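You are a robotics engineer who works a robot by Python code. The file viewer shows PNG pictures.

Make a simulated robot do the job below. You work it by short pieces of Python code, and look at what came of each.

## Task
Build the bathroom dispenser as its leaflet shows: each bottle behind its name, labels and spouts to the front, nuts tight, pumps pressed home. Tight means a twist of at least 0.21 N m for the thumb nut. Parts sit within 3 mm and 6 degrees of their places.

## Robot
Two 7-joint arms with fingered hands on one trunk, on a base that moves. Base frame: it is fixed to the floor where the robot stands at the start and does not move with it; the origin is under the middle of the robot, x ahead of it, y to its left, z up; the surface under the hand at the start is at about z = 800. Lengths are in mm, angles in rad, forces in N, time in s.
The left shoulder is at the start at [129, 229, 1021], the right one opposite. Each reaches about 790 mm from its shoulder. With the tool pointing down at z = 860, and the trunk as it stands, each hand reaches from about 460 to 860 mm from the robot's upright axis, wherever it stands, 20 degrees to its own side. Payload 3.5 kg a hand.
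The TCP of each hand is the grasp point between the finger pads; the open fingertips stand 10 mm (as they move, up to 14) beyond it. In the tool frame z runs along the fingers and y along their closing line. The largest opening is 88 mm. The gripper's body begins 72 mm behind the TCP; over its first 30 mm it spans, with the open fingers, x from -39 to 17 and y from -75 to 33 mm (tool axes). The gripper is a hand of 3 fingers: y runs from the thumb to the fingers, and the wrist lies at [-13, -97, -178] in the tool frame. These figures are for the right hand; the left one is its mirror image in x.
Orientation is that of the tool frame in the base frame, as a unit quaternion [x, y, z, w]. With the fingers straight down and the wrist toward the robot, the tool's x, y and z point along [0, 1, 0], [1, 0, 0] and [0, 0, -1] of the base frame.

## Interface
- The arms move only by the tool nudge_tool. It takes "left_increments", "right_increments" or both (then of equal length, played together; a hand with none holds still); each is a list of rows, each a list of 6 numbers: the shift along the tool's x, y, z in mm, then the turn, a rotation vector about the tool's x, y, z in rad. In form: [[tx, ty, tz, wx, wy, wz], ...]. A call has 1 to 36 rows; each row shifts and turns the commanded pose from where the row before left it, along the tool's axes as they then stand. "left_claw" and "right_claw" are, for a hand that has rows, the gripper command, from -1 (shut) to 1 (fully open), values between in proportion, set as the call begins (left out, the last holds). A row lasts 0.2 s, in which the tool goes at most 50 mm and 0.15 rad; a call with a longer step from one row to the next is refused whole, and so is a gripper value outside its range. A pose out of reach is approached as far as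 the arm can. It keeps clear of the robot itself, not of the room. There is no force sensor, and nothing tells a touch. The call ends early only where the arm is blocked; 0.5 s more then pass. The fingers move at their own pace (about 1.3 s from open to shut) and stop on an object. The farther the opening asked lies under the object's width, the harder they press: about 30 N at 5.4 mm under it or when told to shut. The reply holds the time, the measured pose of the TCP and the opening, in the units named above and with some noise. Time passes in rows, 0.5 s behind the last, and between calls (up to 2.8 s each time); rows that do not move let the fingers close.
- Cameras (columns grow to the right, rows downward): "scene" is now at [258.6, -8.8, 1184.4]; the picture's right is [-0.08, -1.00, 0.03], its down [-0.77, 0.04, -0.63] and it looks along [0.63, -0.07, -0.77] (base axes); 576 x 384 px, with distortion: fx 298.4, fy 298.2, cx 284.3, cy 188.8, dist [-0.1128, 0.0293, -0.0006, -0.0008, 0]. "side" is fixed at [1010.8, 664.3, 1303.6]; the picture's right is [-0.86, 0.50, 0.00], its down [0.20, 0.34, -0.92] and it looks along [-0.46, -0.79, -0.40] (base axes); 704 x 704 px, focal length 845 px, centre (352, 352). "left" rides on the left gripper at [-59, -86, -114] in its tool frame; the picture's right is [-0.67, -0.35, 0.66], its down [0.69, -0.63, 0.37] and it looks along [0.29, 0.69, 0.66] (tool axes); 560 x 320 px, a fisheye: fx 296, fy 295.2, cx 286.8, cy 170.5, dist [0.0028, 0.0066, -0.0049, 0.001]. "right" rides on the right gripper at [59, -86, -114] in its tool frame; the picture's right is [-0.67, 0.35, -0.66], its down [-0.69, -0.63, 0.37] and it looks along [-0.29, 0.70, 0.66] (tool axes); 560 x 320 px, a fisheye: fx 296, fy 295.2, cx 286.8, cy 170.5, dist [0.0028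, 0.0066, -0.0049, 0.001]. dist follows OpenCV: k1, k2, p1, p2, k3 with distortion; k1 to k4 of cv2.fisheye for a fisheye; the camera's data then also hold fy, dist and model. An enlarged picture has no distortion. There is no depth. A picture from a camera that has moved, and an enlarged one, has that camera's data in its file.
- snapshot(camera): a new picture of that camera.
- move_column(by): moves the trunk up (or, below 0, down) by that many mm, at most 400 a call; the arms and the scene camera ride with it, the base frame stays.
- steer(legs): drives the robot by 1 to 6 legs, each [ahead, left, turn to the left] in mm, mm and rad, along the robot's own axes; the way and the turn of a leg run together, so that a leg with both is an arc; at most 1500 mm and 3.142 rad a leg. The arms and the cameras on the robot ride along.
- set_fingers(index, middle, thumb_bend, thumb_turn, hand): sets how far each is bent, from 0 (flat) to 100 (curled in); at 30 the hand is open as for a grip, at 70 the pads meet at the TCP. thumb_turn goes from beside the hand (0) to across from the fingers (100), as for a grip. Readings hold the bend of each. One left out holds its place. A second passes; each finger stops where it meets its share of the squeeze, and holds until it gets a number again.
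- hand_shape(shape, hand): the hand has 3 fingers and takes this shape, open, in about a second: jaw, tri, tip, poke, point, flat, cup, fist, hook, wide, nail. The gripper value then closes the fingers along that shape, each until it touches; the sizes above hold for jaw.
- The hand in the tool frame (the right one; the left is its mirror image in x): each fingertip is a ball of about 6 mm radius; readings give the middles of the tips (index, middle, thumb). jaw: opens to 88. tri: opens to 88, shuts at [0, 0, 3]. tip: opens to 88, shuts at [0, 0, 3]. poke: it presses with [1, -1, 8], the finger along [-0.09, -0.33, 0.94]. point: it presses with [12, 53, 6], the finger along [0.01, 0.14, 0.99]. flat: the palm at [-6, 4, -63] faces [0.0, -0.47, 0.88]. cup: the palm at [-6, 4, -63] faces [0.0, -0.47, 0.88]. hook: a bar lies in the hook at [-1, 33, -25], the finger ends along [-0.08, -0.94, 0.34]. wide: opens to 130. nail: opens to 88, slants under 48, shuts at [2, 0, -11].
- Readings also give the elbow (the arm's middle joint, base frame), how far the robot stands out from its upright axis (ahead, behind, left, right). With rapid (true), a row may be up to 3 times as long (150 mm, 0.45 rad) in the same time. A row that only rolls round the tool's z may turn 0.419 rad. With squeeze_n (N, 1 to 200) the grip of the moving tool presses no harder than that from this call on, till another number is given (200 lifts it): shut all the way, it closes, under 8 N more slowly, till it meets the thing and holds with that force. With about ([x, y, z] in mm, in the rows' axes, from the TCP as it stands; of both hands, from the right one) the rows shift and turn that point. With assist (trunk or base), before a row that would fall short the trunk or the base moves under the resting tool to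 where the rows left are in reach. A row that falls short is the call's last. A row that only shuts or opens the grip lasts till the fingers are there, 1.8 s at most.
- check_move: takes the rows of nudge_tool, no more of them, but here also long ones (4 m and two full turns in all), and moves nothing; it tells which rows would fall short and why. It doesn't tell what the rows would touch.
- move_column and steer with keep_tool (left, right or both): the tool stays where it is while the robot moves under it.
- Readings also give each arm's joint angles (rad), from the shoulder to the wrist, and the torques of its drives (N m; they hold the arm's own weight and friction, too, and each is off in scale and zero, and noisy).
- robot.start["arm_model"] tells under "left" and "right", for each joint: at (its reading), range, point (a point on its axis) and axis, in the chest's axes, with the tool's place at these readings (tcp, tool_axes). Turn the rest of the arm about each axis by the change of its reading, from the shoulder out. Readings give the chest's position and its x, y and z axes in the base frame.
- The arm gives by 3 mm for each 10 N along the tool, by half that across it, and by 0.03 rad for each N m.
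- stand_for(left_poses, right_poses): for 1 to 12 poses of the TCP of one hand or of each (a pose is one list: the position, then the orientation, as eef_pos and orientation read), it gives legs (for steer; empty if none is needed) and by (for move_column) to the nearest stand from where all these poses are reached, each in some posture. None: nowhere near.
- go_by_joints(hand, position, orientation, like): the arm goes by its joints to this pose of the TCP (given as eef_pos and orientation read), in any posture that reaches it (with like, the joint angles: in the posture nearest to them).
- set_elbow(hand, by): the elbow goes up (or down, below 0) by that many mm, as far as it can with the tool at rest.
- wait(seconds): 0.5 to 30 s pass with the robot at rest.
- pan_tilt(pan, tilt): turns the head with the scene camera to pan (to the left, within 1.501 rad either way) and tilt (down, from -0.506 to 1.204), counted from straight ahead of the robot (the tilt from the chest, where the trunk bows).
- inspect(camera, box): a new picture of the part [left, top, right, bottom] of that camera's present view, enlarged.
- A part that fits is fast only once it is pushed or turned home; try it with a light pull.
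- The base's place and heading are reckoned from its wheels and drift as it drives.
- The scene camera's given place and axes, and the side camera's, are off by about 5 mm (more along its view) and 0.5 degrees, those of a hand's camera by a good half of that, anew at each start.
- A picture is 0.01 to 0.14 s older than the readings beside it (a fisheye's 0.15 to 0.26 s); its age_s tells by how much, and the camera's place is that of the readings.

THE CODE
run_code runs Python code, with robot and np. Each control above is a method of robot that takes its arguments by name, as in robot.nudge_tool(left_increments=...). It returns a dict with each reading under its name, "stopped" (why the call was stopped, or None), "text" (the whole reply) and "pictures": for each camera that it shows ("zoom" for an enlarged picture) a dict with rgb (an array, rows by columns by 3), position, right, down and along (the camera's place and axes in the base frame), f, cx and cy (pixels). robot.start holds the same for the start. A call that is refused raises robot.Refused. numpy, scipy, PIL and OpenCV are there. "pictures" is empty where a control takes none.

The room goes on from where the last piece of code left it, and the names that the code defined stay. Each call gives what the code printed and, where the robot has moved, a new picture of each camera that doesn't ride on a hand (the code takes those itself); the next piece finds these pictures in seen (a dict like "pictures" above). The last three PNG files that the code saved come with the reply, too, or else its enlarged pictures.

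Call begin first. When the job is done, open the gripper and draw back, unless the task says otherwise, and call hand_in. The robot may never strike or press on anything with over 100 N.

Request:
begin()

```text
The code runs in /workdir/runs/start0.
time_s: 0.0
left_eef_pos: [445.4, 62.9, 1103.3]
left_orientation: [0.707, 0.707, -0.001, -0.001]
left_finger_gap: 88.0
left_shape: jaw
left_bend: [30.0, 30.0, 30.0, 97.0]
left_fingertips: [[-4.2, 49.5, 1.9], [9.0, 49.7, 2.9], [0.5, -50.1, 1.0]]
left_joint angles: [2.628, 1.096, -1.337, 1.974, 2.449, -2.028, 2.138]
left_joint torques: [9.08, 1.02, 4.37, -3.65, -0.36, -0.12, 0.02]
left_elbow: [314.5, 356.5, 1223.2]
right_eef_pos: [383.7, -324.4, 1141.4]
right_orientation: [0.707, 0.707, 0.0, -0.001]
right_finger_gap: 87.3
right_shape: jaw
right_bend: [30.0, 30.0, 30.0, 97.0]
right_fingertips: [[4.7, 49.4, 2.0], [-8.7, 49.5, 3.6], [0.2, -50.2, 1.4]]
right_joint angles: [1.131, 2.562, -0.169, 1.958, 2.834, -1.538, 0.859]
right_joint torques: [0.54, 4.4, 2.51, -4.09, -0.03, 0.22, 0.04]
right_elbow: [39.3, -431.9, 1207.4]
trunk travel left (down, up): [-95.0, 360.0]
robot x, y, heading: [-4.4, 2.7, 0.003]
stands out: [510.0, 242.0, 414.0, 506.0]
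chest position: [73.4, -0.8, 1002.1]
chest axes: [[0.9418, 0.0002, -0.3361], [0.0, 1.0, 0.0007], [0.3361, -0.0007, 0.9418]]
head pan, tilt: [-0.086, 0.541]
at 0 s; pictures: scene, side
```

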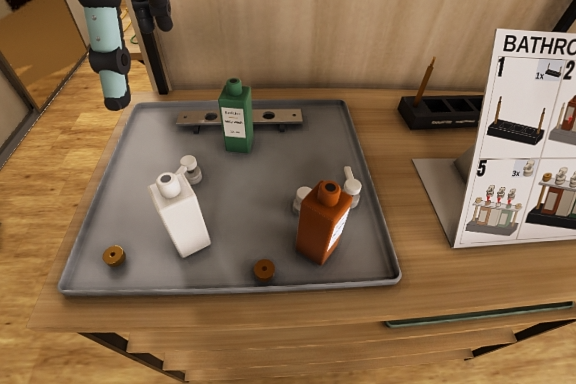

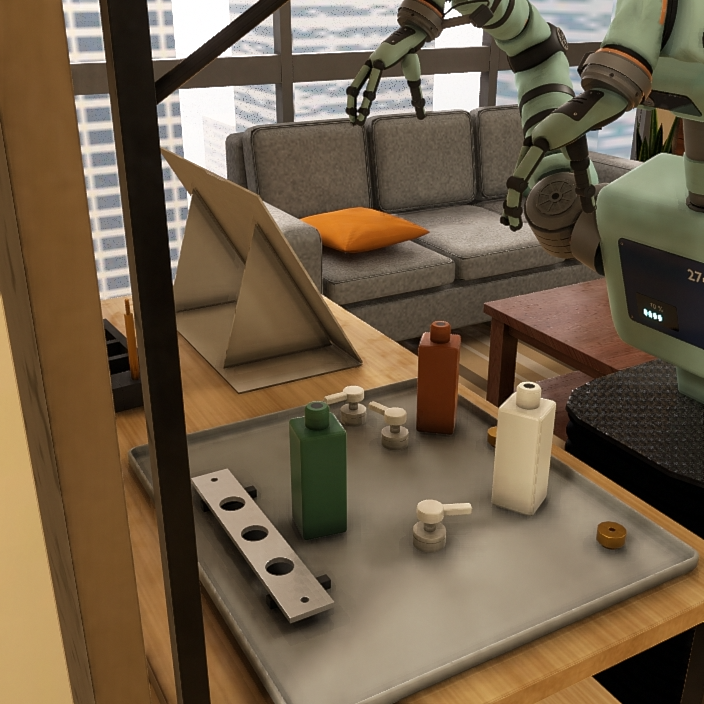

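```python
print(robot.start.keys())
print(robot.start["arm_model"])
r=robot.pan_tilt(pan=-0.75,tilt=0.4)
print(r['text'])
print(r['pictures'].keys())
```

```text
dict_keys(['stopped', 'text', 'time_s', 'left_eef_pos', 'left_orientation', 'left_finger_gap', 'left_shape', 'left_bend', 'left_fingertips', 'left_joint angles', 'left_joint torques', 'left_elbow', 'right_eef_pos', 'right_orientation', 'right_finger_gap', 'right_shape', 'right_bend', 'right_fingertips', 'right_joint angles', 'right_joint torques', 'right_elbow', 'trunk travel left (down, up)', 'robot x, y, heading', 'stands out', 'chest position', 'chest axes', 'head pan, tilt', 'pictures', 'arm_model'])
{'left': {'at': [2.62934, 1.09624, -1.3364, 1.97397, 2.44852, -2.02842, 2.13873], 'range': [[-1.15192, 2.96706], [-0.40143, 2.56563], [-2.56563, 2.56563], [0.03491, 2.51327], [-2.86234, 2.86234], [-2.86234, 2.86234], [-3.00197, 3.00197]], 'point': [[36.4, 173.7, 0.2], [46.1, 230.1, 35.8], [76.8, 275.6, 107.6], [152.5, 356.7, 289.1], [162.3, 269.7, 328.3], [160.8, 77.2, 354.9], [206.8, 77.1, 324.7]], 'axis': [[0.0008, -0.9555, -0.2949], [-0.8732, -0.1443, 0.4655], [-0.3403, -0.5032, -0.7944], [0.9304, -0.0575, -0.3621], [0.008, 0.9906, -0.1368], [-0.8186, 0.4649, -0.3374], [-0.8366, 0.0006, 0.5479]], 'slides': [False, False, False, False, False, False, False], 'tcp': [312.1, 64.3, 220.3], 'tool_axes': [[-0.0003, 1.0, -0.0016], [0.941, 0.0008, 0.3384], [0.3384, -0.0014, -0.941]]}, 'right': {'at': [1.13185, 2.56232, -0.16982, 1.95878, 2.83372, -1.53798, 0.85905], 'range': [[-1.15192, 2.96706], [-0.40143, 2.56563], [-2.56563, 2.56563], [0.03491, 2.51327], [-2.86234, 2.86234], [-2.86234, 2.86234], [-3.00197, 3.00197]], 'point': [[36.3, -172.3, 0.5], [54.3, -236.3, 11.5], [2.0, -295.5, 55.3], [-104.6, -429.5, 181.6],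 [-49.0, -410.4, 257.5], [89.7, -336.2, 371.7], [135.7, -336.2, 341.5]], 'axis': [[-0.0012, -0.9551, 0.2962], [-0.4222, -0.268, -0.866], [-0.579, -0.6553, 0.4851], [-0.6161, 0.7413, 0.2661], [0.7134, 0.382, 0.5875], [0.7776, -0.5655, 0.2748], [0.8366, -0.0003, -0.5478]], 'slides': [False, False, False, False, False, False, False], 'tcp': [241.0, -323.6, 237.1], 'tool_axes': [[0.0, 1.0, -0.0005], [0.941, 0.0001, 0.3384], [0.3384, -0.0005, -0.941]]}}
time_s: 1.4
left_eef_pos: [445.1, 62.9, 1103.2]
left_orientation: [0.707, 0.707, -0.001, -0.001]
left_finger_gap: 88.0
left_shape: jaw
left_bend: [30.0, 30.0, 30.0, 97.0]
left_fingertips: [[-4.2, 49.5, 1.9], [9.0, 49.7, 2.9], [0.5, -50.1, 1.0]]
left_joint angles: [2.63, 1.096, -1.337, 1.974, 2.45, -2.03, 2.138]
left_joint torques: [8.97, 1.04, 4.42, -3.67, -0.33, -0.11, 0.02]
left_elbow: [314.5, 356.5, 1223.2]
right_eef_pos: [383.5, -324.7, 1141.3]
right_orientation: [0.707, 0.707, 0.0, -0.001]
right_finger_gap: 87.3
right_shape: jaw
right_bend: [30.0, 30.0, 30.0, 97.0]
right_fingertips: [[4.7, 49.4, 2.0], [-8.7, 49.5, 3.6], [0.2, -50.2, 1.4]]
right_joint angles: [1.133, 2.562, -0.171, 1.958, 2.834, -1.539, 0.859]
right_joint torques: [0.67, 4.5, 2.54, -4.09, -0.04, 0.21, 0.07]
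right_elbow: [39.3, -431.9, 1207.4]
trunk travel left (down, up): [-95.0, 360.0]
robot x, y, heading: [-4.4, 2.7, 0.003]
stands out: [509.0, 242.0, 414.0, 507.0]
chest position: [73.4, -0.9, 1002.1]
chest axes: [[0.9418, 0.0003, -0.3361], [0.0, 1.0, 0.0008], [0.3361, -0.0007, 0.9418]]
head pan, tilt: [-0.75, 0.401]
dict_keys([])
at 1 s; pictures: scene, side
```

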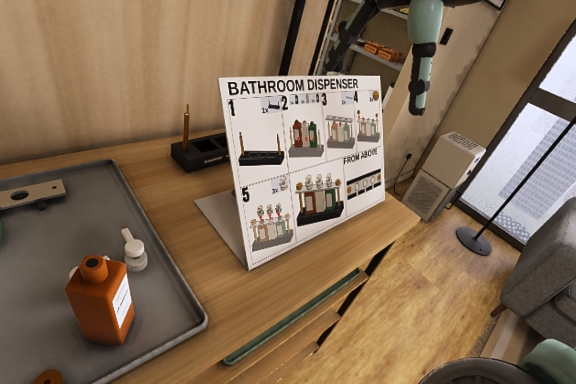

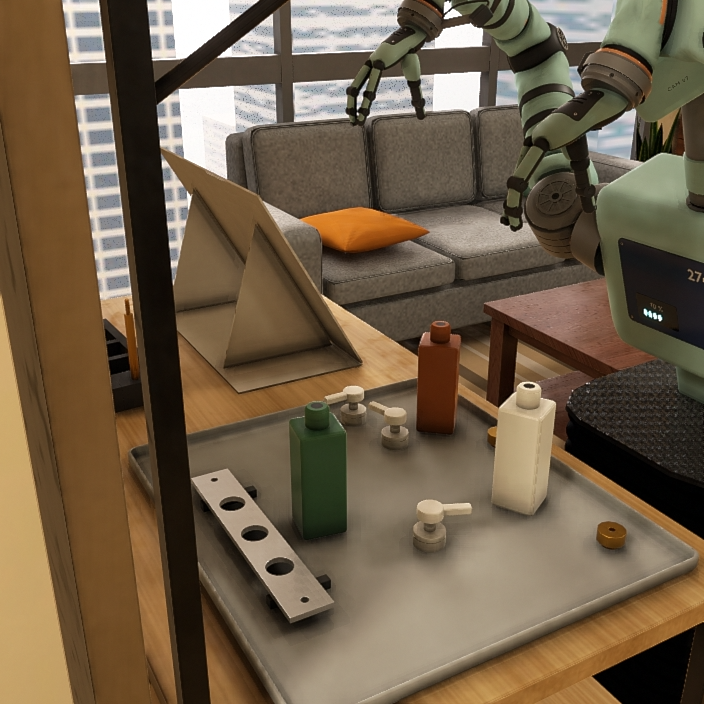

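```python
from PIL import Image
import cv2
def save(p,name,scale=1):
    im=Image.fromarray(p['rgb'] if isinstance(p,dict) else p)
    if scale!=1: im=im.resize((int(im.width*scale),int(im.height*scale)),Image.LANCZOS)
    im.save(name)
def zoom(cam,box,name,scale=1):
    r=robot.inspect(camera=cam,box=box)
    p=r['pictures']['zoom']
    save(p,name,scale)
    return p
p=zoom('scene',[215,70,395,275],'a.png')
print(p['rgb'].shape,{k:v for k,v in p.items() if k!='rgb'})
p=zoom('scene',[220,90,325,175],'b.png')
p=zoom('scene',[300,80,395,165],'c.png')
```

```text
(384, 576, 3) {'position': array([ 241.8,  -66.3, 1204.5]), 'right': array([-0.6421, -0.7317,  0.2286]), 'down': array([-0.5783,  0.2666, -0.7711]), 'along': array([ 0.5032, -0.6273, -0.5943]), 'f': 541.8, 'cx': 248.1, 'cy': 223.0, 'age_s': 0.024}
at 1 s; pictures: a.png, b.png, c.png
```

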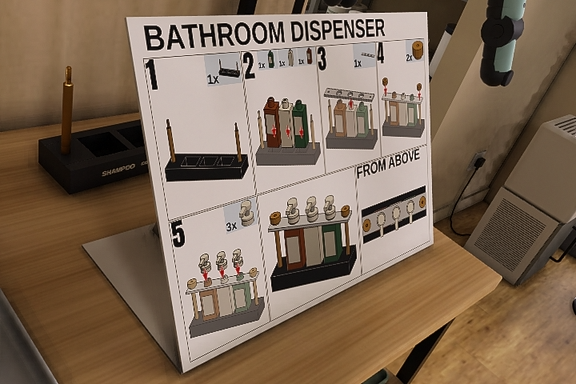

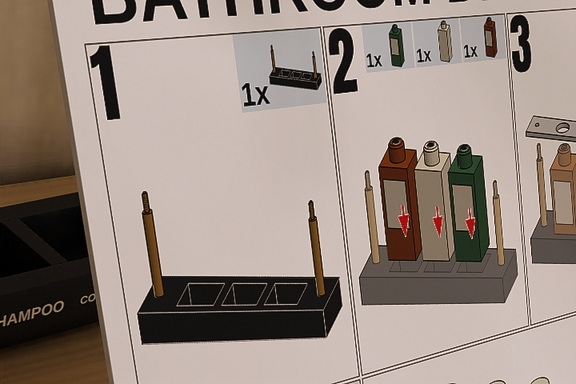

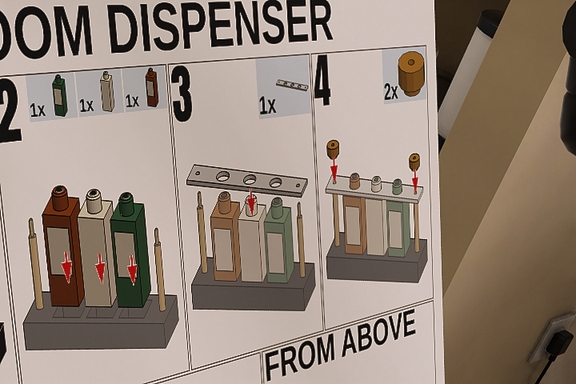

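```python
p=zoom('scene',[232,170,312,265],'a.png',1.5)
p=zoom('scene',[285,165,355,235],'b.png',1.5)
p=zoom('scene',[335,145,395,215],'c.png',1.5)
```

```text
at 1 s; pictures: a.png, b.png, c.png
```

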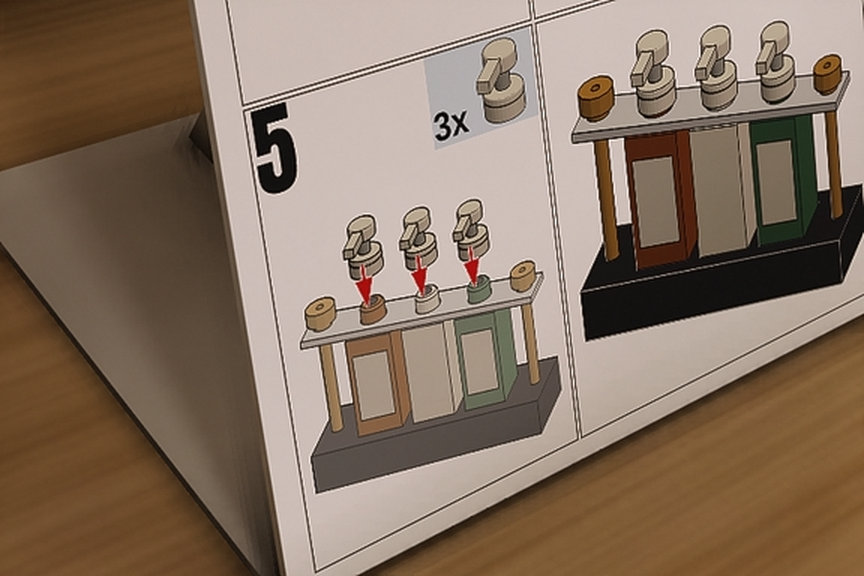

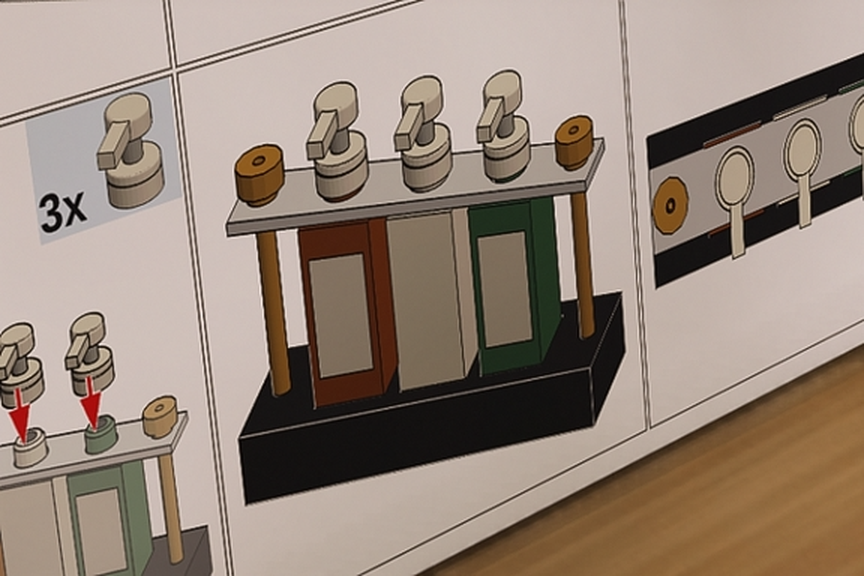

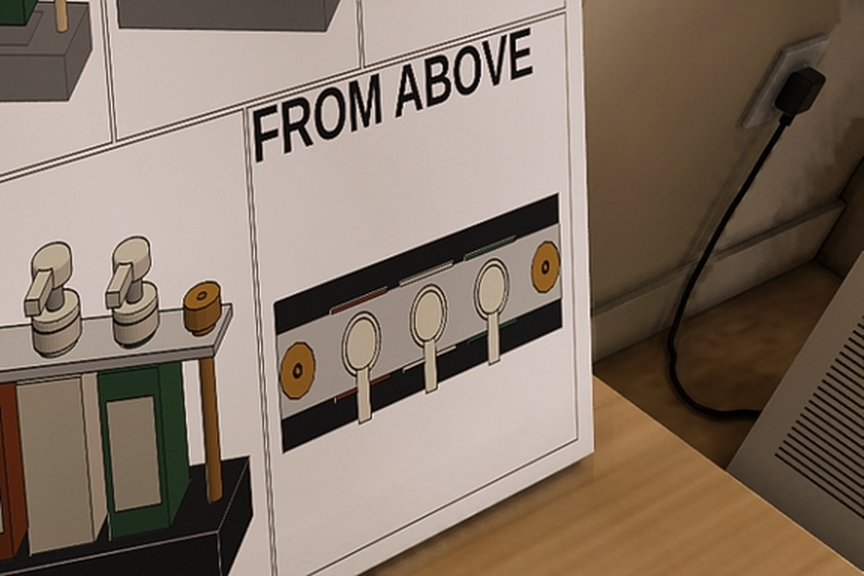

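```python
p=zoom('scene',[160,95,250,185],'a.png',1.5)
for c,n in (('left','b.png'),('right','c.png')):
    r=robot.snapshot(camera=c)
    p=r['pictures'][c]
    print({k:v for k,v in p.items() if k!='rgb'})
    save(p,n,2)
print({k:v for k,v in seen['scene'].items() if k!='rgb'})
print({k:v for k,v in seen['side'].items() if k!='rgb'})
```

```text
{'position': array([ 360.8,    3. , 1216.4]), 'right': array([-0.3484, -0.6694, -0.6561]), 'down': array([-0.6304,  0.6854, -0.3645]), 'along': array([ 0.6937,  0.2866, -0.6608]), 'f': 296.0, 'cx': 286.8, 'cy': 170.5, 'fy': 295.2, 'dist': array([ 0.0028,  0.0066, -0.0049,  0.001 ]), 'model': 'fisheye', 'age_s': 0.179}
{'position': array([ 299. , -268. , 1255.9]), 'right': array([ 0.3487, -0.6716,  0.6537]), 'down': array([-0.6316, -0.6837, -0.3655]), 'along': array([ 0.6925, -0.2854, -0.6626]), 'f': 296.0, 'cx': 286.8, 'cy': 170.5, 'fy': 295.2, 'dist': array([ 0.0028,  0.0066, -0.0049,  0.001 ]), 'model': 'fisheye', 'age_s': 0.203}
{'position': array([ 241.8,  -66.3, 1204.5]), 'right': array([-0.6421, -0.7317,  0.2286]), 'down': array([-0.5783,  0.2666, -0.7711]), 'along': array([ 0.5032, -0.6273, -0.5943]), 'f': 298.4, 'cx': 284.3, 'cy': 188.8, 'fy': 298.2, 'dist': array([-0.1128,  0.0293, -0.0006, -0.0008,  0.    ]), 'model': 'radial', 'age_s': 0.024}
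{'position': array([1010.8,  664.3, 1303.6]), 'right': array([-0.8639,  0.5037,  0.    ]), 'down': array([ 0.2003,  0.3435, -0.9176]), 'along': array([-0.4622, -0.7927, -0.3976]), 'f': 845.3, 'cx': 352.0, 'cy': 352.0, 'age_s': 0.106}
at 1 s; pictures: a.png, b.png, c.png
```

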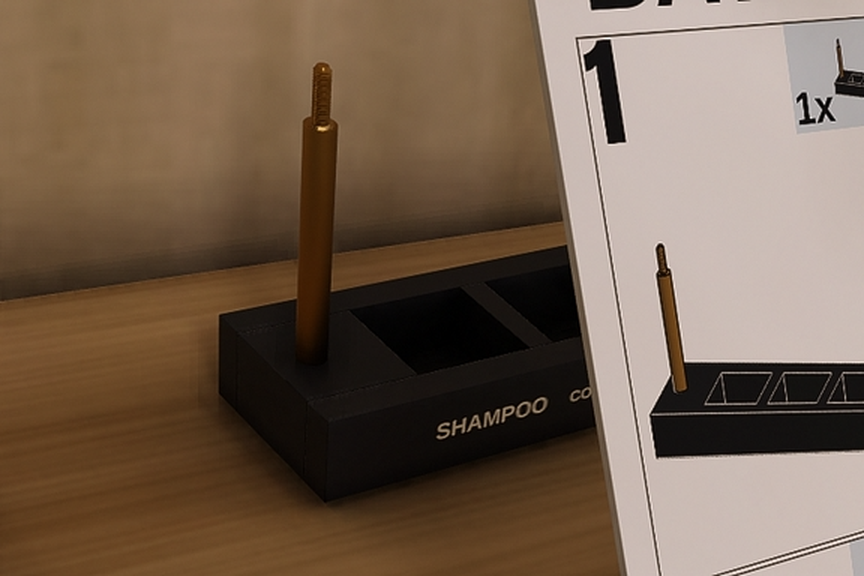

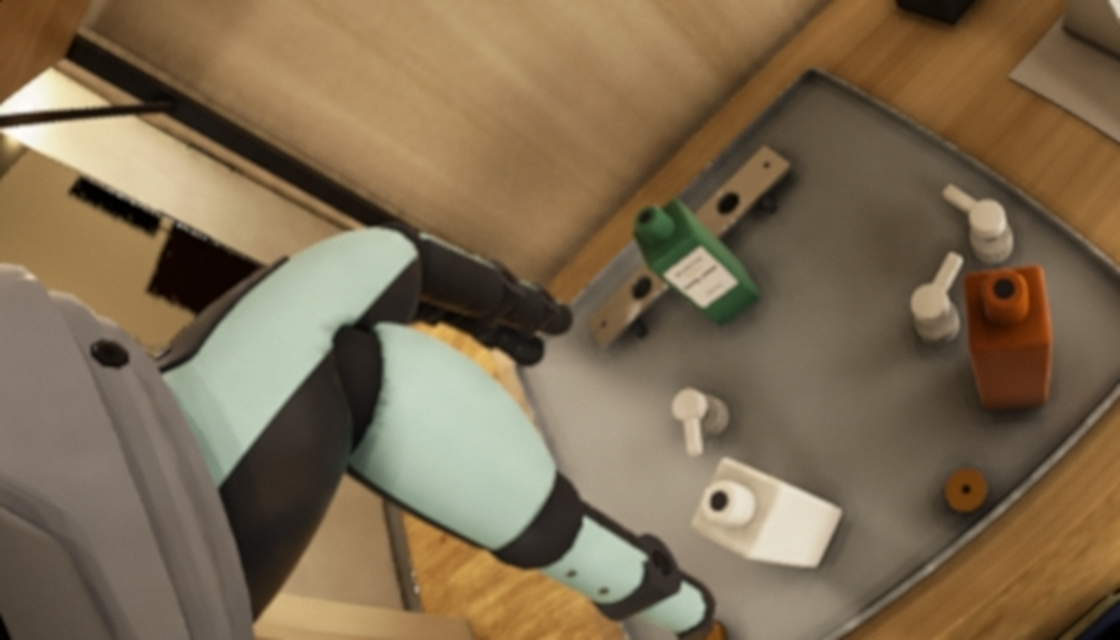

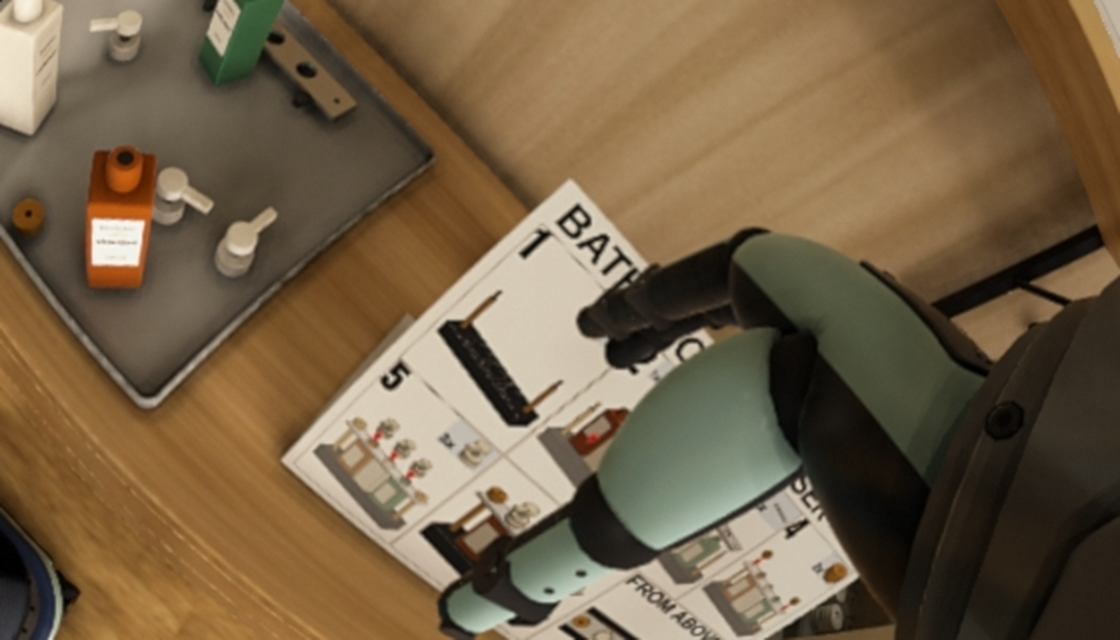

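```python
from scipy.spatial.transform import Rotation as Rot
def ray(p,u,v):
    f=p['f']; fy=p.get('fy',f)
    m=p.get('model')
    if m=='fisheye':
        K=np.array([[f,0,p['cx']],[0,fy,p['cy']],[0,0,1.]])
        x,y=cv2.fisheye.undistortPoints(np.array([[[u,v]]],float),K,np.array(p['dist'],float))[0,0]
    elif m=='radial':
        K=np.array([[f,0,p['cx']],[0,fy,p['cy']],[0,0,1.]])
        x,y=cv2.undistortPointsIter(np.array([[[u,v]]],float),K,np.array(p['dist'],float),None,None,(3,100,1e-9))[0,0]
    else:
        x=(u-p['cx'])/f; y=(v-p['cy'])/fy
    d=np.array(p['right'])*x+np.array(p['down'])*y+np.array(p['along'])
    return np.array(p['position'],float),d/np.linalg.norm(d)
def proj(p,P):
    P=np.atleast_2d(np.array(P,float))
    d=P-np.array(p['position'])
    c=np.stack([d@p['right'],d@p['down'],d@p['along']],1)
    f=p['f']; fy=p.get('fy',f); m=p.get('model')
    K=np.array([[f,0,p['cx']],[0,fy,p['cy']],[0,0,1.]])
    if m=='fisheye':
        r=np.hypot(c[:,0],c[:,1]); th=np.arctan2(r,c[:,2]); k=p['dist']
        td=th*(1+k[0]*th**2+k[1]*th**4+k[2]*th**6+k[3]*th**8)
        o=np.stack([f*td*c[:,0]/r+p['cx'],fy*td*c[:,1]/r+p['cy']],1)
    elif m=='radial':
        o=cv2.projectPoints(c.reshape(-1,1,3),np.zeros(3),np.zeros(3),K,np.array(p['dist'],float))[0][:,0]
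    else:
        o=np.stack([f*c[:,0]/c[:,2]+p['cx'],fy*c[:,1]/c[:,2]+p['cy']],1)
    return o if len(o)>1 else o[0]
def onz(p,u,v,z):
    o,d=ray(p,u,v); return o+d*(z-o[2])/d[2]
def tri(*obs):
    A=np.zeros((3,3));b=np.zeros(3);rs=[]
    for p,u,v in obs:
        o,d=ray(p,u,v); M=np.eye(3)-np.outer(d,d); A+=M;b+=M@o;rs.append((o,M))
    X=np.linalg.solve(A,b)
    return X,[round(float(np.linalg.norm(M@(X-o))),1) for o,M in rs]
np.set_printoptions(precision=1,suppress=True)
S0=robot.start['pictures']['scene']; D0=robot.start['pictures']['side']; S1=seen['scene']
print('green top',tri((S0,234,81),(D0,317,406)))
print('white top',tri((S0,167,180),(D0,529,386)))
print('orange top',tri((S0,330,186),(D0,440,324)))
print('nutL',tri((S0,113,254),(D0,611,529)))
print('plate holeL',tri((S0,186,118),(D0,305,600)))
print('plate holeR',tri((S0,294,114),(D0,214,480)))
print('post top',tri((S0,434,57),(D0,127,300),(S1,187,104)))
print('leaflet TL',tri((S0,496,29),(S1,219,78)))
print('leaflet BL',tri((S0,454,248),(D0,361,364),(S1,248,270)))
print('leaflet foot back',tri((S0,412,159),(D0,239,391),(S1,195,200)))
r=robot.pan_tilt(pan=-0.3,tilt=-0.3)
```

```text
green top (array([679.1,  28.6, 937.8]), [0.6, 0.6])
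white top (array([477.9,  96.6, 938.6]), [1.8, 1.8])
orange top (array([458.1, -80.4, 940.6]), [0.9, 0.9])
nutL (array([452.8, 200. , 821.8]), [2.2, 2.2])
plate holeL (array([751.7, 138.1, 817.1]), [0.7, 0.7])
plate holeR (array([748.8, -77.9, 820.2]), [0.5, 0.5])
post top (array([ 753.5, -332.9,  944.5]), [1.8, 0.2, 1.5])
leaflet TL (array([ 604.8, -303.6, 1055.6]), [0.7, 0.7])
leaflet BL (array([ 441.5, -288. ,  805.1]), [1.9, 1.2, 2.4])
leaflet foot back (array([ 628.8, -291.9,  805.3]), [2.5, 0.2, 2.5])
at 3 s; pictures: scene, side
```

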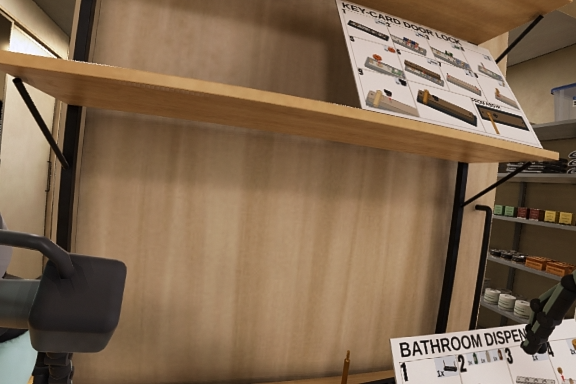

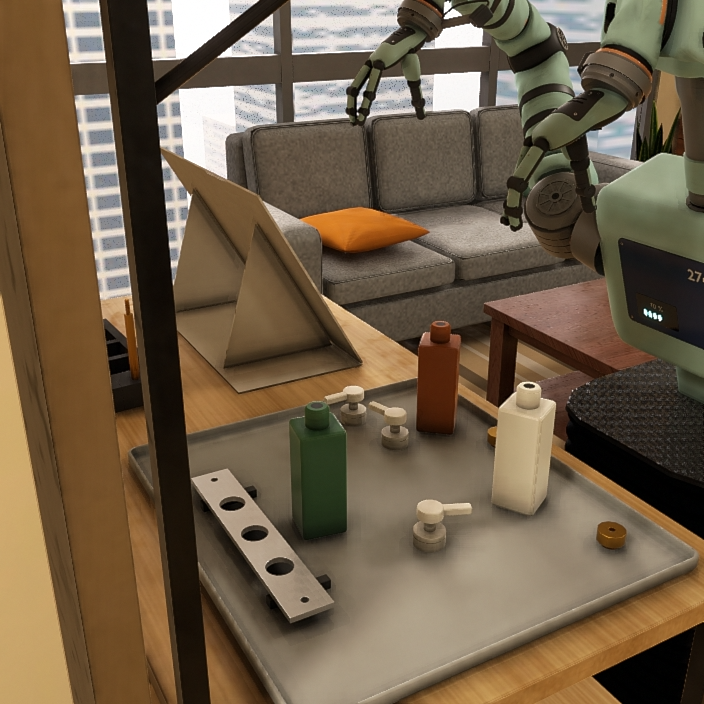

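```python
import time
S2=seen['scene']
print(S2['position'],S2['along'])
def onx(p,u,v,x):
    o,d=ray(p,u,v); return o+d*(x-o[0])/d[0]
print('wall/bench line',onz(S0,300,89,800),onz(S0,400,90,800),onz(S1,100,149,800))
print('bench front',onz(S0,30,328,800),onz(S0,300,322,800),onz(S1,421,219,800))
print('leaflet BR',onz(S1,385,199,803),'TR',onz(S1,380,75,1055), tri((S1,380,75),(D0,161,148)))
for x in (800,830,850): print('shelf back',onx(S2,250,127,x),onx(S2,463,162,x),onx(S2,76,105,x))
print('tray',onz(S0,60,290,812),onz(S0,400,279,812),onz(S0,345,100,812),onz(S0,133,102,812))
save(S2,'a.png',2)
r=robot.pan_tilt(pan=-0.086,tilt=0.541)
```

```text
[ 271.3  -25.2 1263. ] [ 1.  -0.3 -0. ]
wall/bench line [ 873.4 -106.4  800. ] [ 867.5 -352.   800. ] [ 877.8 -189.2  800. ]
bench front [364.8 292.7 800. ] [357.9 -47.3 800. ] [ 342.4 -739.5  800. ]
leaflet BR [ 436.6 -708.6  803. ] TR [ 599.9 -739.  1055. ] (array([ 577.3, -696.4, 1062.9]), [1.5, 1.5])
shelf back [ 800.  -106.6 1351.2] [ 800.  -608.9 1347.4] [ 800.   176.4 1350.1]
shelf back [ 830.  -111.3 1356.2] [ 830.  -642.1 1352.2] [ 830.   187.8 1355. ]
shelf back [ 850.  -114.3 1359.5] [ 850.  -664.1 1355.4] [ 850.   195.5 1358.3]
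tray [409.  262.5 812. ] [ 398.1 -186.1  812. ] [ 808.1 -198.   812. ] [825.7 265.1 812. ]
at 4 s; pictures: scene, side, a.png
```

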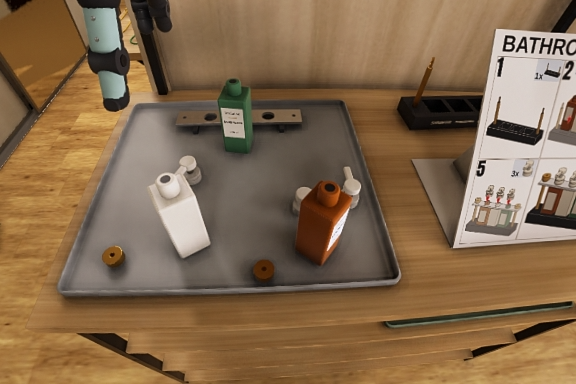

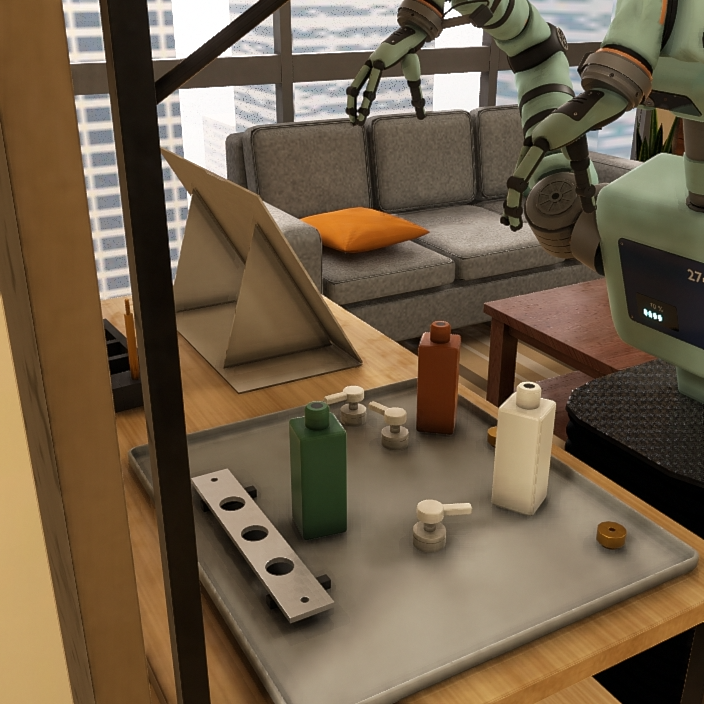

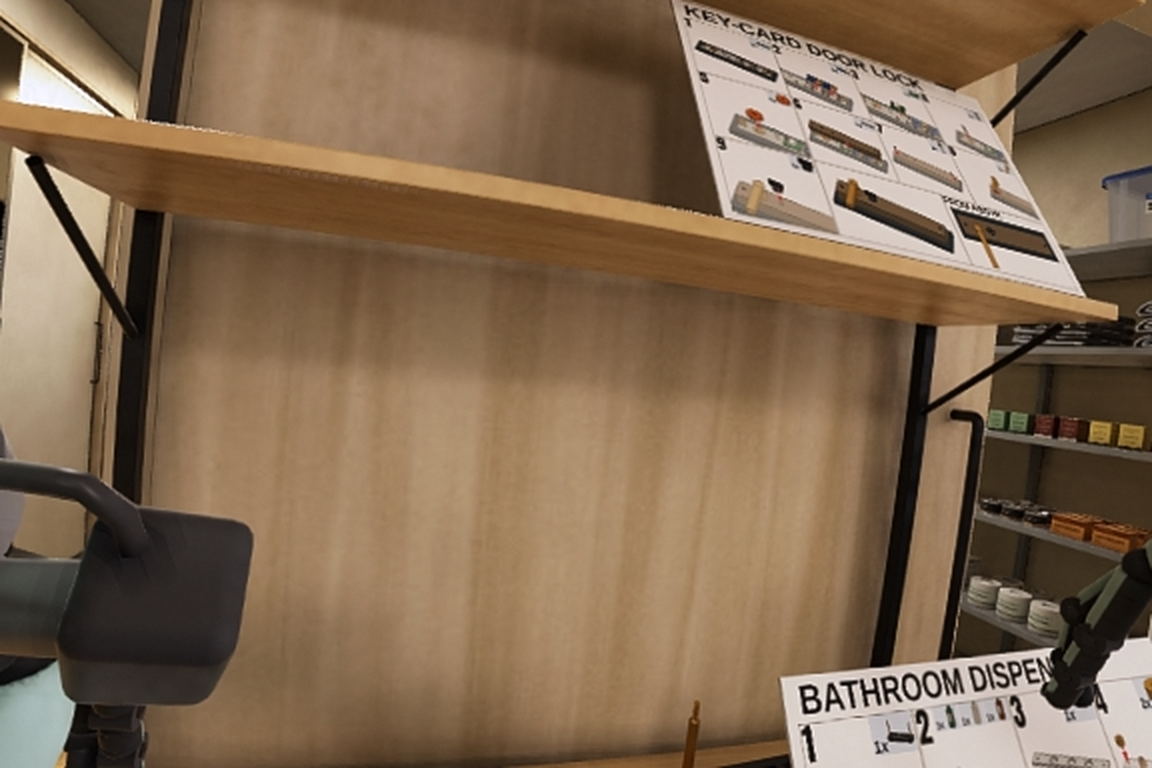

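```python
S3=seen['scene']
print('shelf front',onz(S2,300,104,1362),onz(S2,557,160,1362),onz(S2,10,66,1362))
AM=robot.start['arm_model']
def fk_chest(hand,q):
    m=AM[hand]; R=np.eye(3); t=np.zeros(3); pts=[]; axs=[]
    for i in range(7):
        p=np.array(m['point'][i]); a=np.array(m['axis'][i]); a=a/np.linalg.norm(a)
        pts.append(R@p+t); axs.append(R@a)
        Ri=Rot.from_rotvec(a*(q[i]-m['at'][i])).as_matrix()
        t=R@(p-Ri@p)+t; R=R@Ri
    T=np.array(m['tool_axes']).T
    return R@np.array(m['tcp'])+t, R@T, np.array(pts), np.array(axs)
def fk(hand,q,st):
    C=np.array(st['chest axes']).T; c=np.array(st['chest position'])
    p,R,pts,axs=fk_chest(hand,q)
    return C@p+c, C@R, pts@C.T+c, axs@C.T
st=r
p,R,pts,axs=fk('right',st['right_joint angles'],st)
print(p,st['right_eef_pos']);print(pts)
p=zoom('side',[80,270,200,430],'a.png')
p=zoom('side',[390,300,650,560],'b.png')
p=zoom('side',[170,370,490,640],'c.png')
```

```text
shelf front [ 634.  -141.9 1362. ] [ 660.1 -722.5 1362. ] [ 660.8  197.1 1362. ]
[ 380.  -324.9 1144.3] [383.5, -324.7, 1141.3]
[[ 107.8 -173.1  990.2]
 [ 128.4 -237.1  994.5]
 [  93.9 -296.4 1053.3]
 [  35.8 -430.6 1207.8]
 [ 113.7 -411.6 1260.7]
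 [ 282.7 -337.7 1321.9]
 [ 315.9 -337.6 1278. ]]
at 4 s; pictures: a.png, b.png, c.png
```

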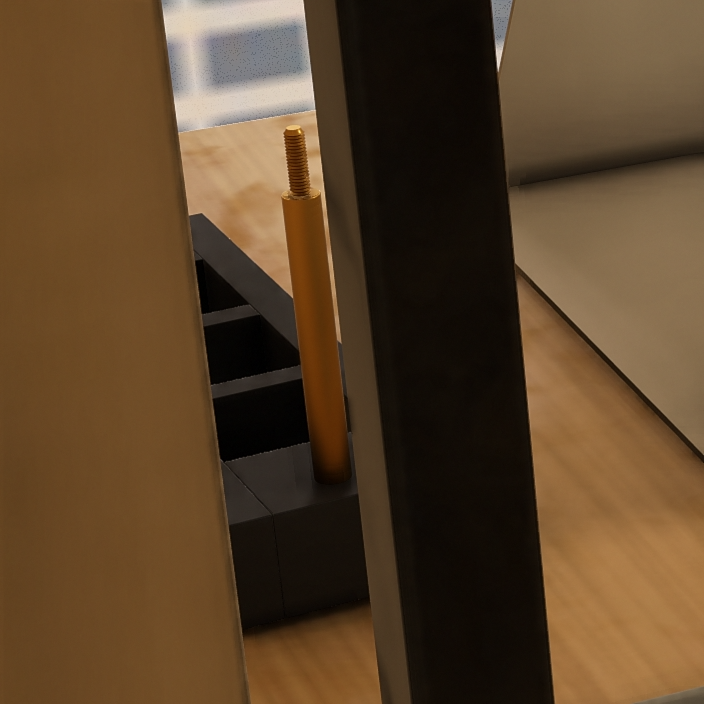

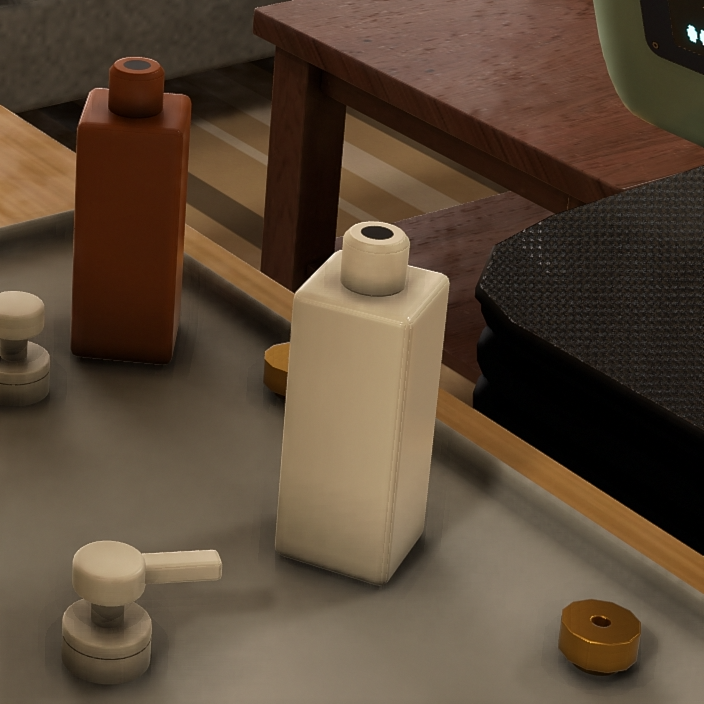

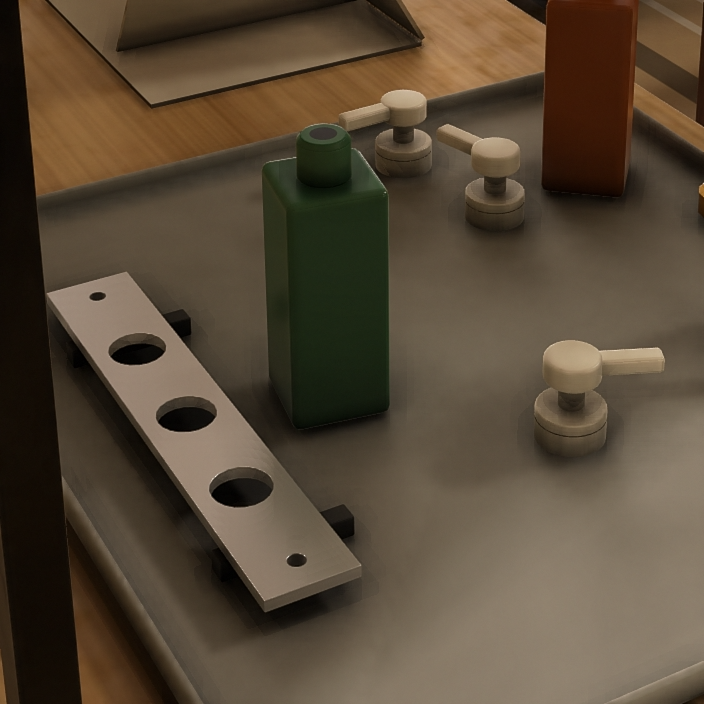

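```python
def brief(r,hands=('right',)):
    s='t=%.1f stopped=%s base=%s chest=%s'%(r['time_s'],r['stopped'],r['robot x, y, heading'],r['chest position'])
    for h in hands:
        s+='\n %s pos=%s q=%s gap=%s joints=%s elbow=%s'%(h,r[h+'_eef_pos'],r[h+'_orientation'],r[h+'_finger_gap'],r[h+'_joint angles'],r[h+'_elbow'])
    print(s)
r=robot.move_column(by=150)
brief(r,('left','right')); print(r['chest axes'],r['trunk travel left (down, up)'],r['stands out'])
r=robot.pan_tilt(pan=0,tilt=1.2)
down=[0.7071,0.7071,0,0]
for y in (-333,-440,-549):
    print(y,robot.stand_for(right_poses=[[753,y,930]+down])['text'])
```

```text
t=6.9 stopped=None base=[-4.4, 2.7, 0.003] chest=[9.7, -1.8, 1167.8]
 left pos=[446.5, 63.2, 1251.8] q=[0.706, 0.708, 0.0, -0.003] gap=88.0 joints=[2.424, 1.021, -1.552, 1.847, 2.253, -1.712, 1.857] elbow=[248.8, 342.3, 1402.6]
 right pos=[385.4, -326.9, 1289.6] q=[0.707, 0.707, -0.001, 0.0] gap=87.4 joints=[0.518, 2.423, 0.099, 1.874, 2.655, -1.391, 0.857] elbow=[25.2, -438.5, 1391.9]
[[0.9927, 0.0001, -0.1208], [0.0, 1.0, 0.0009], [0.1208, -0.0009, 0.9927]] [-245.0, 210.0] [511.0, 230.0, 406.0, 515.0]
-333 legs: [[75.0, -75.0, 0.0], [0.0, 0.0, 0.262]]
by: 0.0
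-440 legs: [[75.0, -75.0, 0.0], [0.0, 0.0, 0.262]]
by: -100.0
-549 legs: [[75.0, -150.0, 0.0], [0.0, 0.0, 0.262]]
by: -100.0
at 8 s; pictures: scene, side
```

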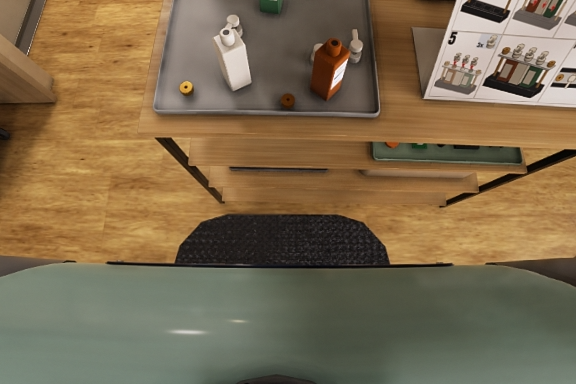

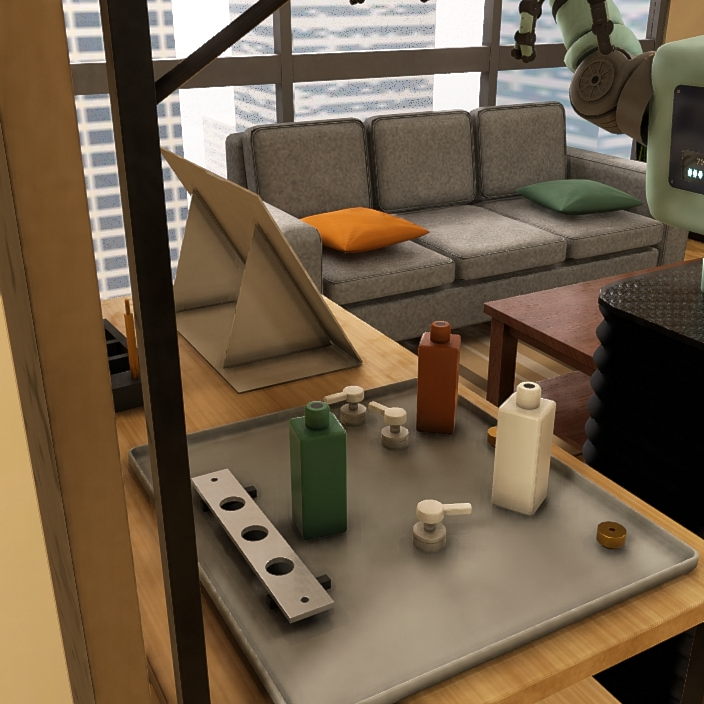

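```python
S4=seen['scene'];D4=seen['side']
print(S4['position'])
for z in (880,920,950): print(z,onz(S4,280,214,z),onz(S4,338,215,z),onz(S4,387,248,z),onz(S4,225,215,z),onz(S4,180,248,z),'side',onz(D4,600,295,z),onz(D4,606,320,z))
print('legs',onz(S4,224,204,0),onz(S4,442,207,0),'bench',onz(S4,280,140,800))
def snap(c,name=None,scale=2):
    p=robot.snapshot(camera=c)['pictures'][c]
    if name: save(p,name,scale)
    return p
L=snap('left','a.png');Rr=snap('right','b.png')
```

```text
[ 106.7   -1.  1339.1]
880 [183.7   6.  880. ] [182.  -84.5 880. ] [ 130.1 -158.7  880. ] [182.   91.9 880. ] [130.2 159.7 880. ] side [  90.8 -178.7  880. ] [159.3 -99.6 880. ]
920 [177.    5.4 920. ] [175.4 -77.2 920. ] [ 128.  -144.9  920. ] [175.4  83.8 920. ] [128.1 145.7 920. ] side [177.7 -99.1 920. ] [239.7 -27.4 920. ]
950 [172.   5. 950.] [170.5 -71.7 950. ] [ 126.5 -134.6  950. ] [170.5  77.7 950. ] [126.6 135.2 950. ] side [242.8 -39.4 950. ] [300.   26.7 950. ]
legs [377.4 277.    0. ] [ 360.5 -742.9    0. ] bench [343.1   7.8 800. ]
at 8 s; pictures: a.png, b.png
```

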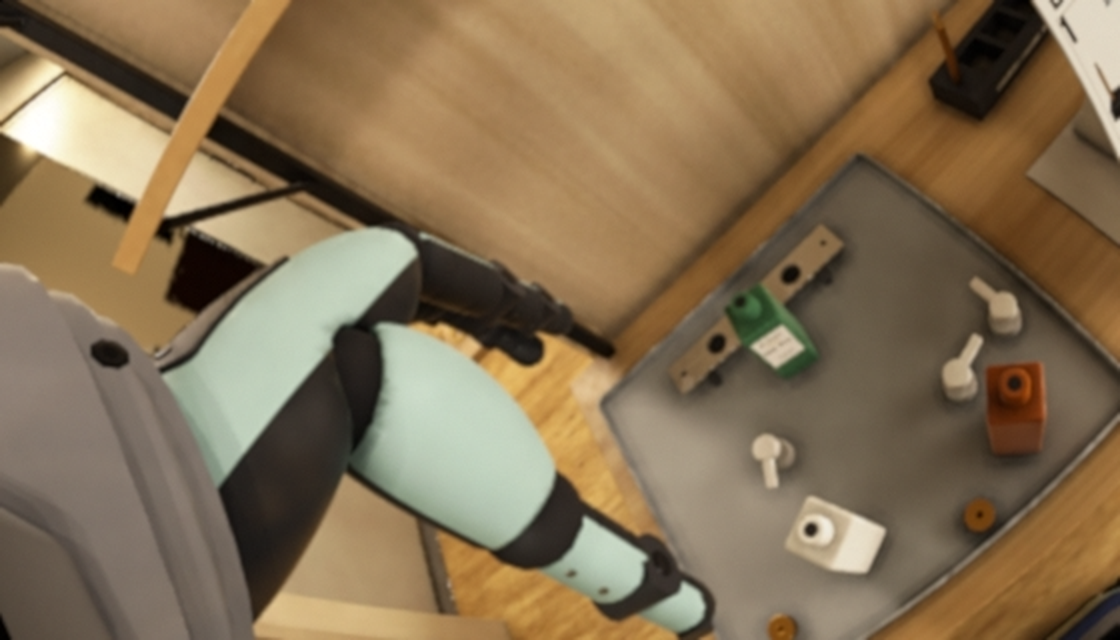

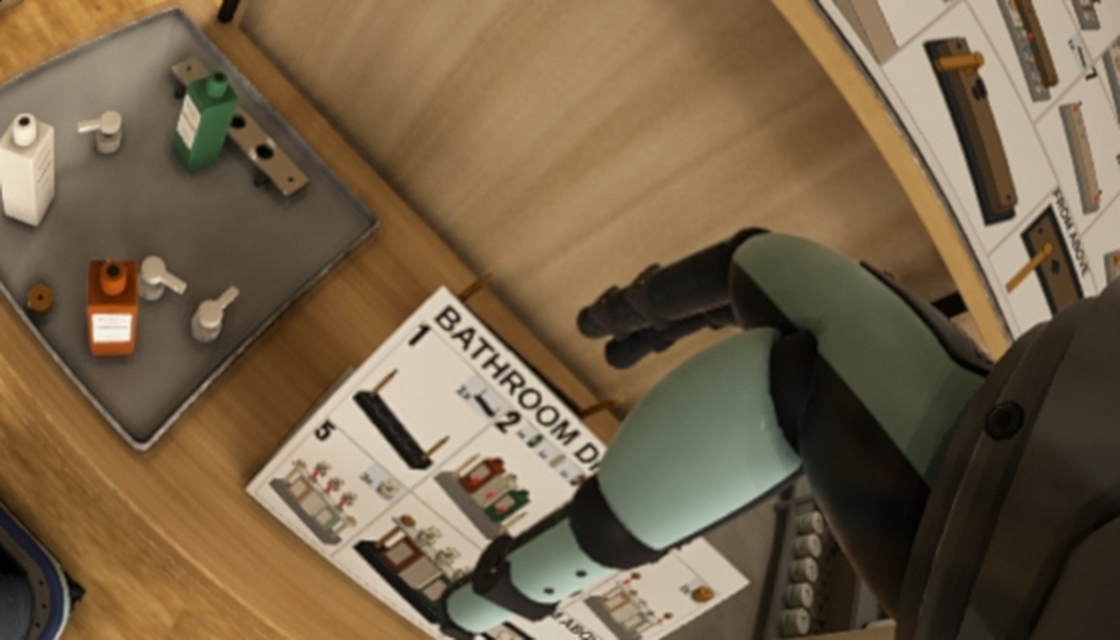

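```python
from scipy.spatial.transform import Slerp
ST={'r':r}
def upd(r):
    if 'right_eef_pos' in r: ST['r']=r
    return r
def pose(hand,r=None):
    r=r or ST['r']
    return np.array(r[hand+'_eef_pos'],float),Rot.from_quat(r[hand+'_orientation']).as_matrix()
def Rz(a): return Rot.from_euler('z',a,degrees=True).as_matrix()
def Ry(a): return Rot.from_euler('y',a,degrees=True).as_matrix()
def Rx(a): return Rot.from_euler('x',a,degrees=True).as_matrix()
RD=np.array([[0,1,0],[1,0,0],[0,0,-1.]]).T
def Rdown(yaw=0,pitch=0,roll=0):
    # pitch>0: fingers swing toward the wrist side (back); roll about the horizontal closing line
    return Rz(yaw)@Ry(pitch)@Rx(roll)@RD
def rows_between(p0,R0,p1,R1,step=25,astep=0.1,n=None):
    rv=Rot.from_matrix(R0.T@R1).as_rotvec()
    if n is None: n=max(1,int(np.ceil(np.linalg.norm(p1-p0)/step)),int(np.ceil(np.linalg.norm(rv)/astep)))
    rows=[];R=R0.copy();dR=Rot.from_rotvec(rv/n).as_matrix()
    for i in range(n):
        rows.append([float(v) for v in list(R.T@((p1-p0)/n))+list(rv/n)]); R=R@dR
    return rows
def path_rows(hand,wps,step=25,astep=0.1,start=None):
    p0,R0=start or pose(hand); rows=[]
    for p1,R1 in wps:
        p1=p0 if p1 is None else np.array(p1,float); R1=R0 if R1 is None else R1
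        rows+=rows_between(p0,R0,p1,R1,step,astep); p0,R0=p1,R1
    return rows
def run_rows(hand,rows,**kw):
    for i in range(0,len(rows),36):
        r=upd(robot.nudge_tool(**{hand+'_increments':rows[i:i+36]},**kw))
        if r['stopped']: print('STOPPED',r['stopped']);break
    return r
def go(hand,p=None,R=None,step=25,astep=0.1,quiet=False,**kw):
    r=run_rows(hand,path_rows(hand,[(p,R)],step,astep),**kw)
    if not quiet: show(hand)
    return r
def ypr(R):
    return Rot.from_matrix(R@RD.T).as_euler('ZYX',degrees=True)
def show(hand):
    r=ST['r'];p,R=pose(hand)
    print(hand,'pos',p,'ypr',ypr(R),'gap',r[hand+'_finger_gap'],'q',[round(v,2) for v in r[hand+'_joint angles']],'elbow',np.array(r[hand+'_elbow']).round(),'chest',np.array(r['chest position']).round())
def check(hand,wps):
    rows=path_rows(hand,wps,step=300,astep=0.6)
    t=robot.check_move(**{hand+'_increments':rows})
    print(t['text']); return t
upd(r)
check('right',[([420,-330,1230],Rdown(0,45))])
```

```text
right hand would fall short: row 2 (row 2: joint 5 at its end (1 is at the shoulder); short by 27.0 mm and 0.297 rad; another posture of the arm reaches the last pose; with assist the robot looks for a place from which the rows are in reach)
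right fingertips at the last pose, as now bent (base frame): [[451.0, -324.0, 1197.0], [451.0, -338.0, 1195.0], [382.0, -329.0, 1268.0]]
at 8 s; pictures: scene, side
```

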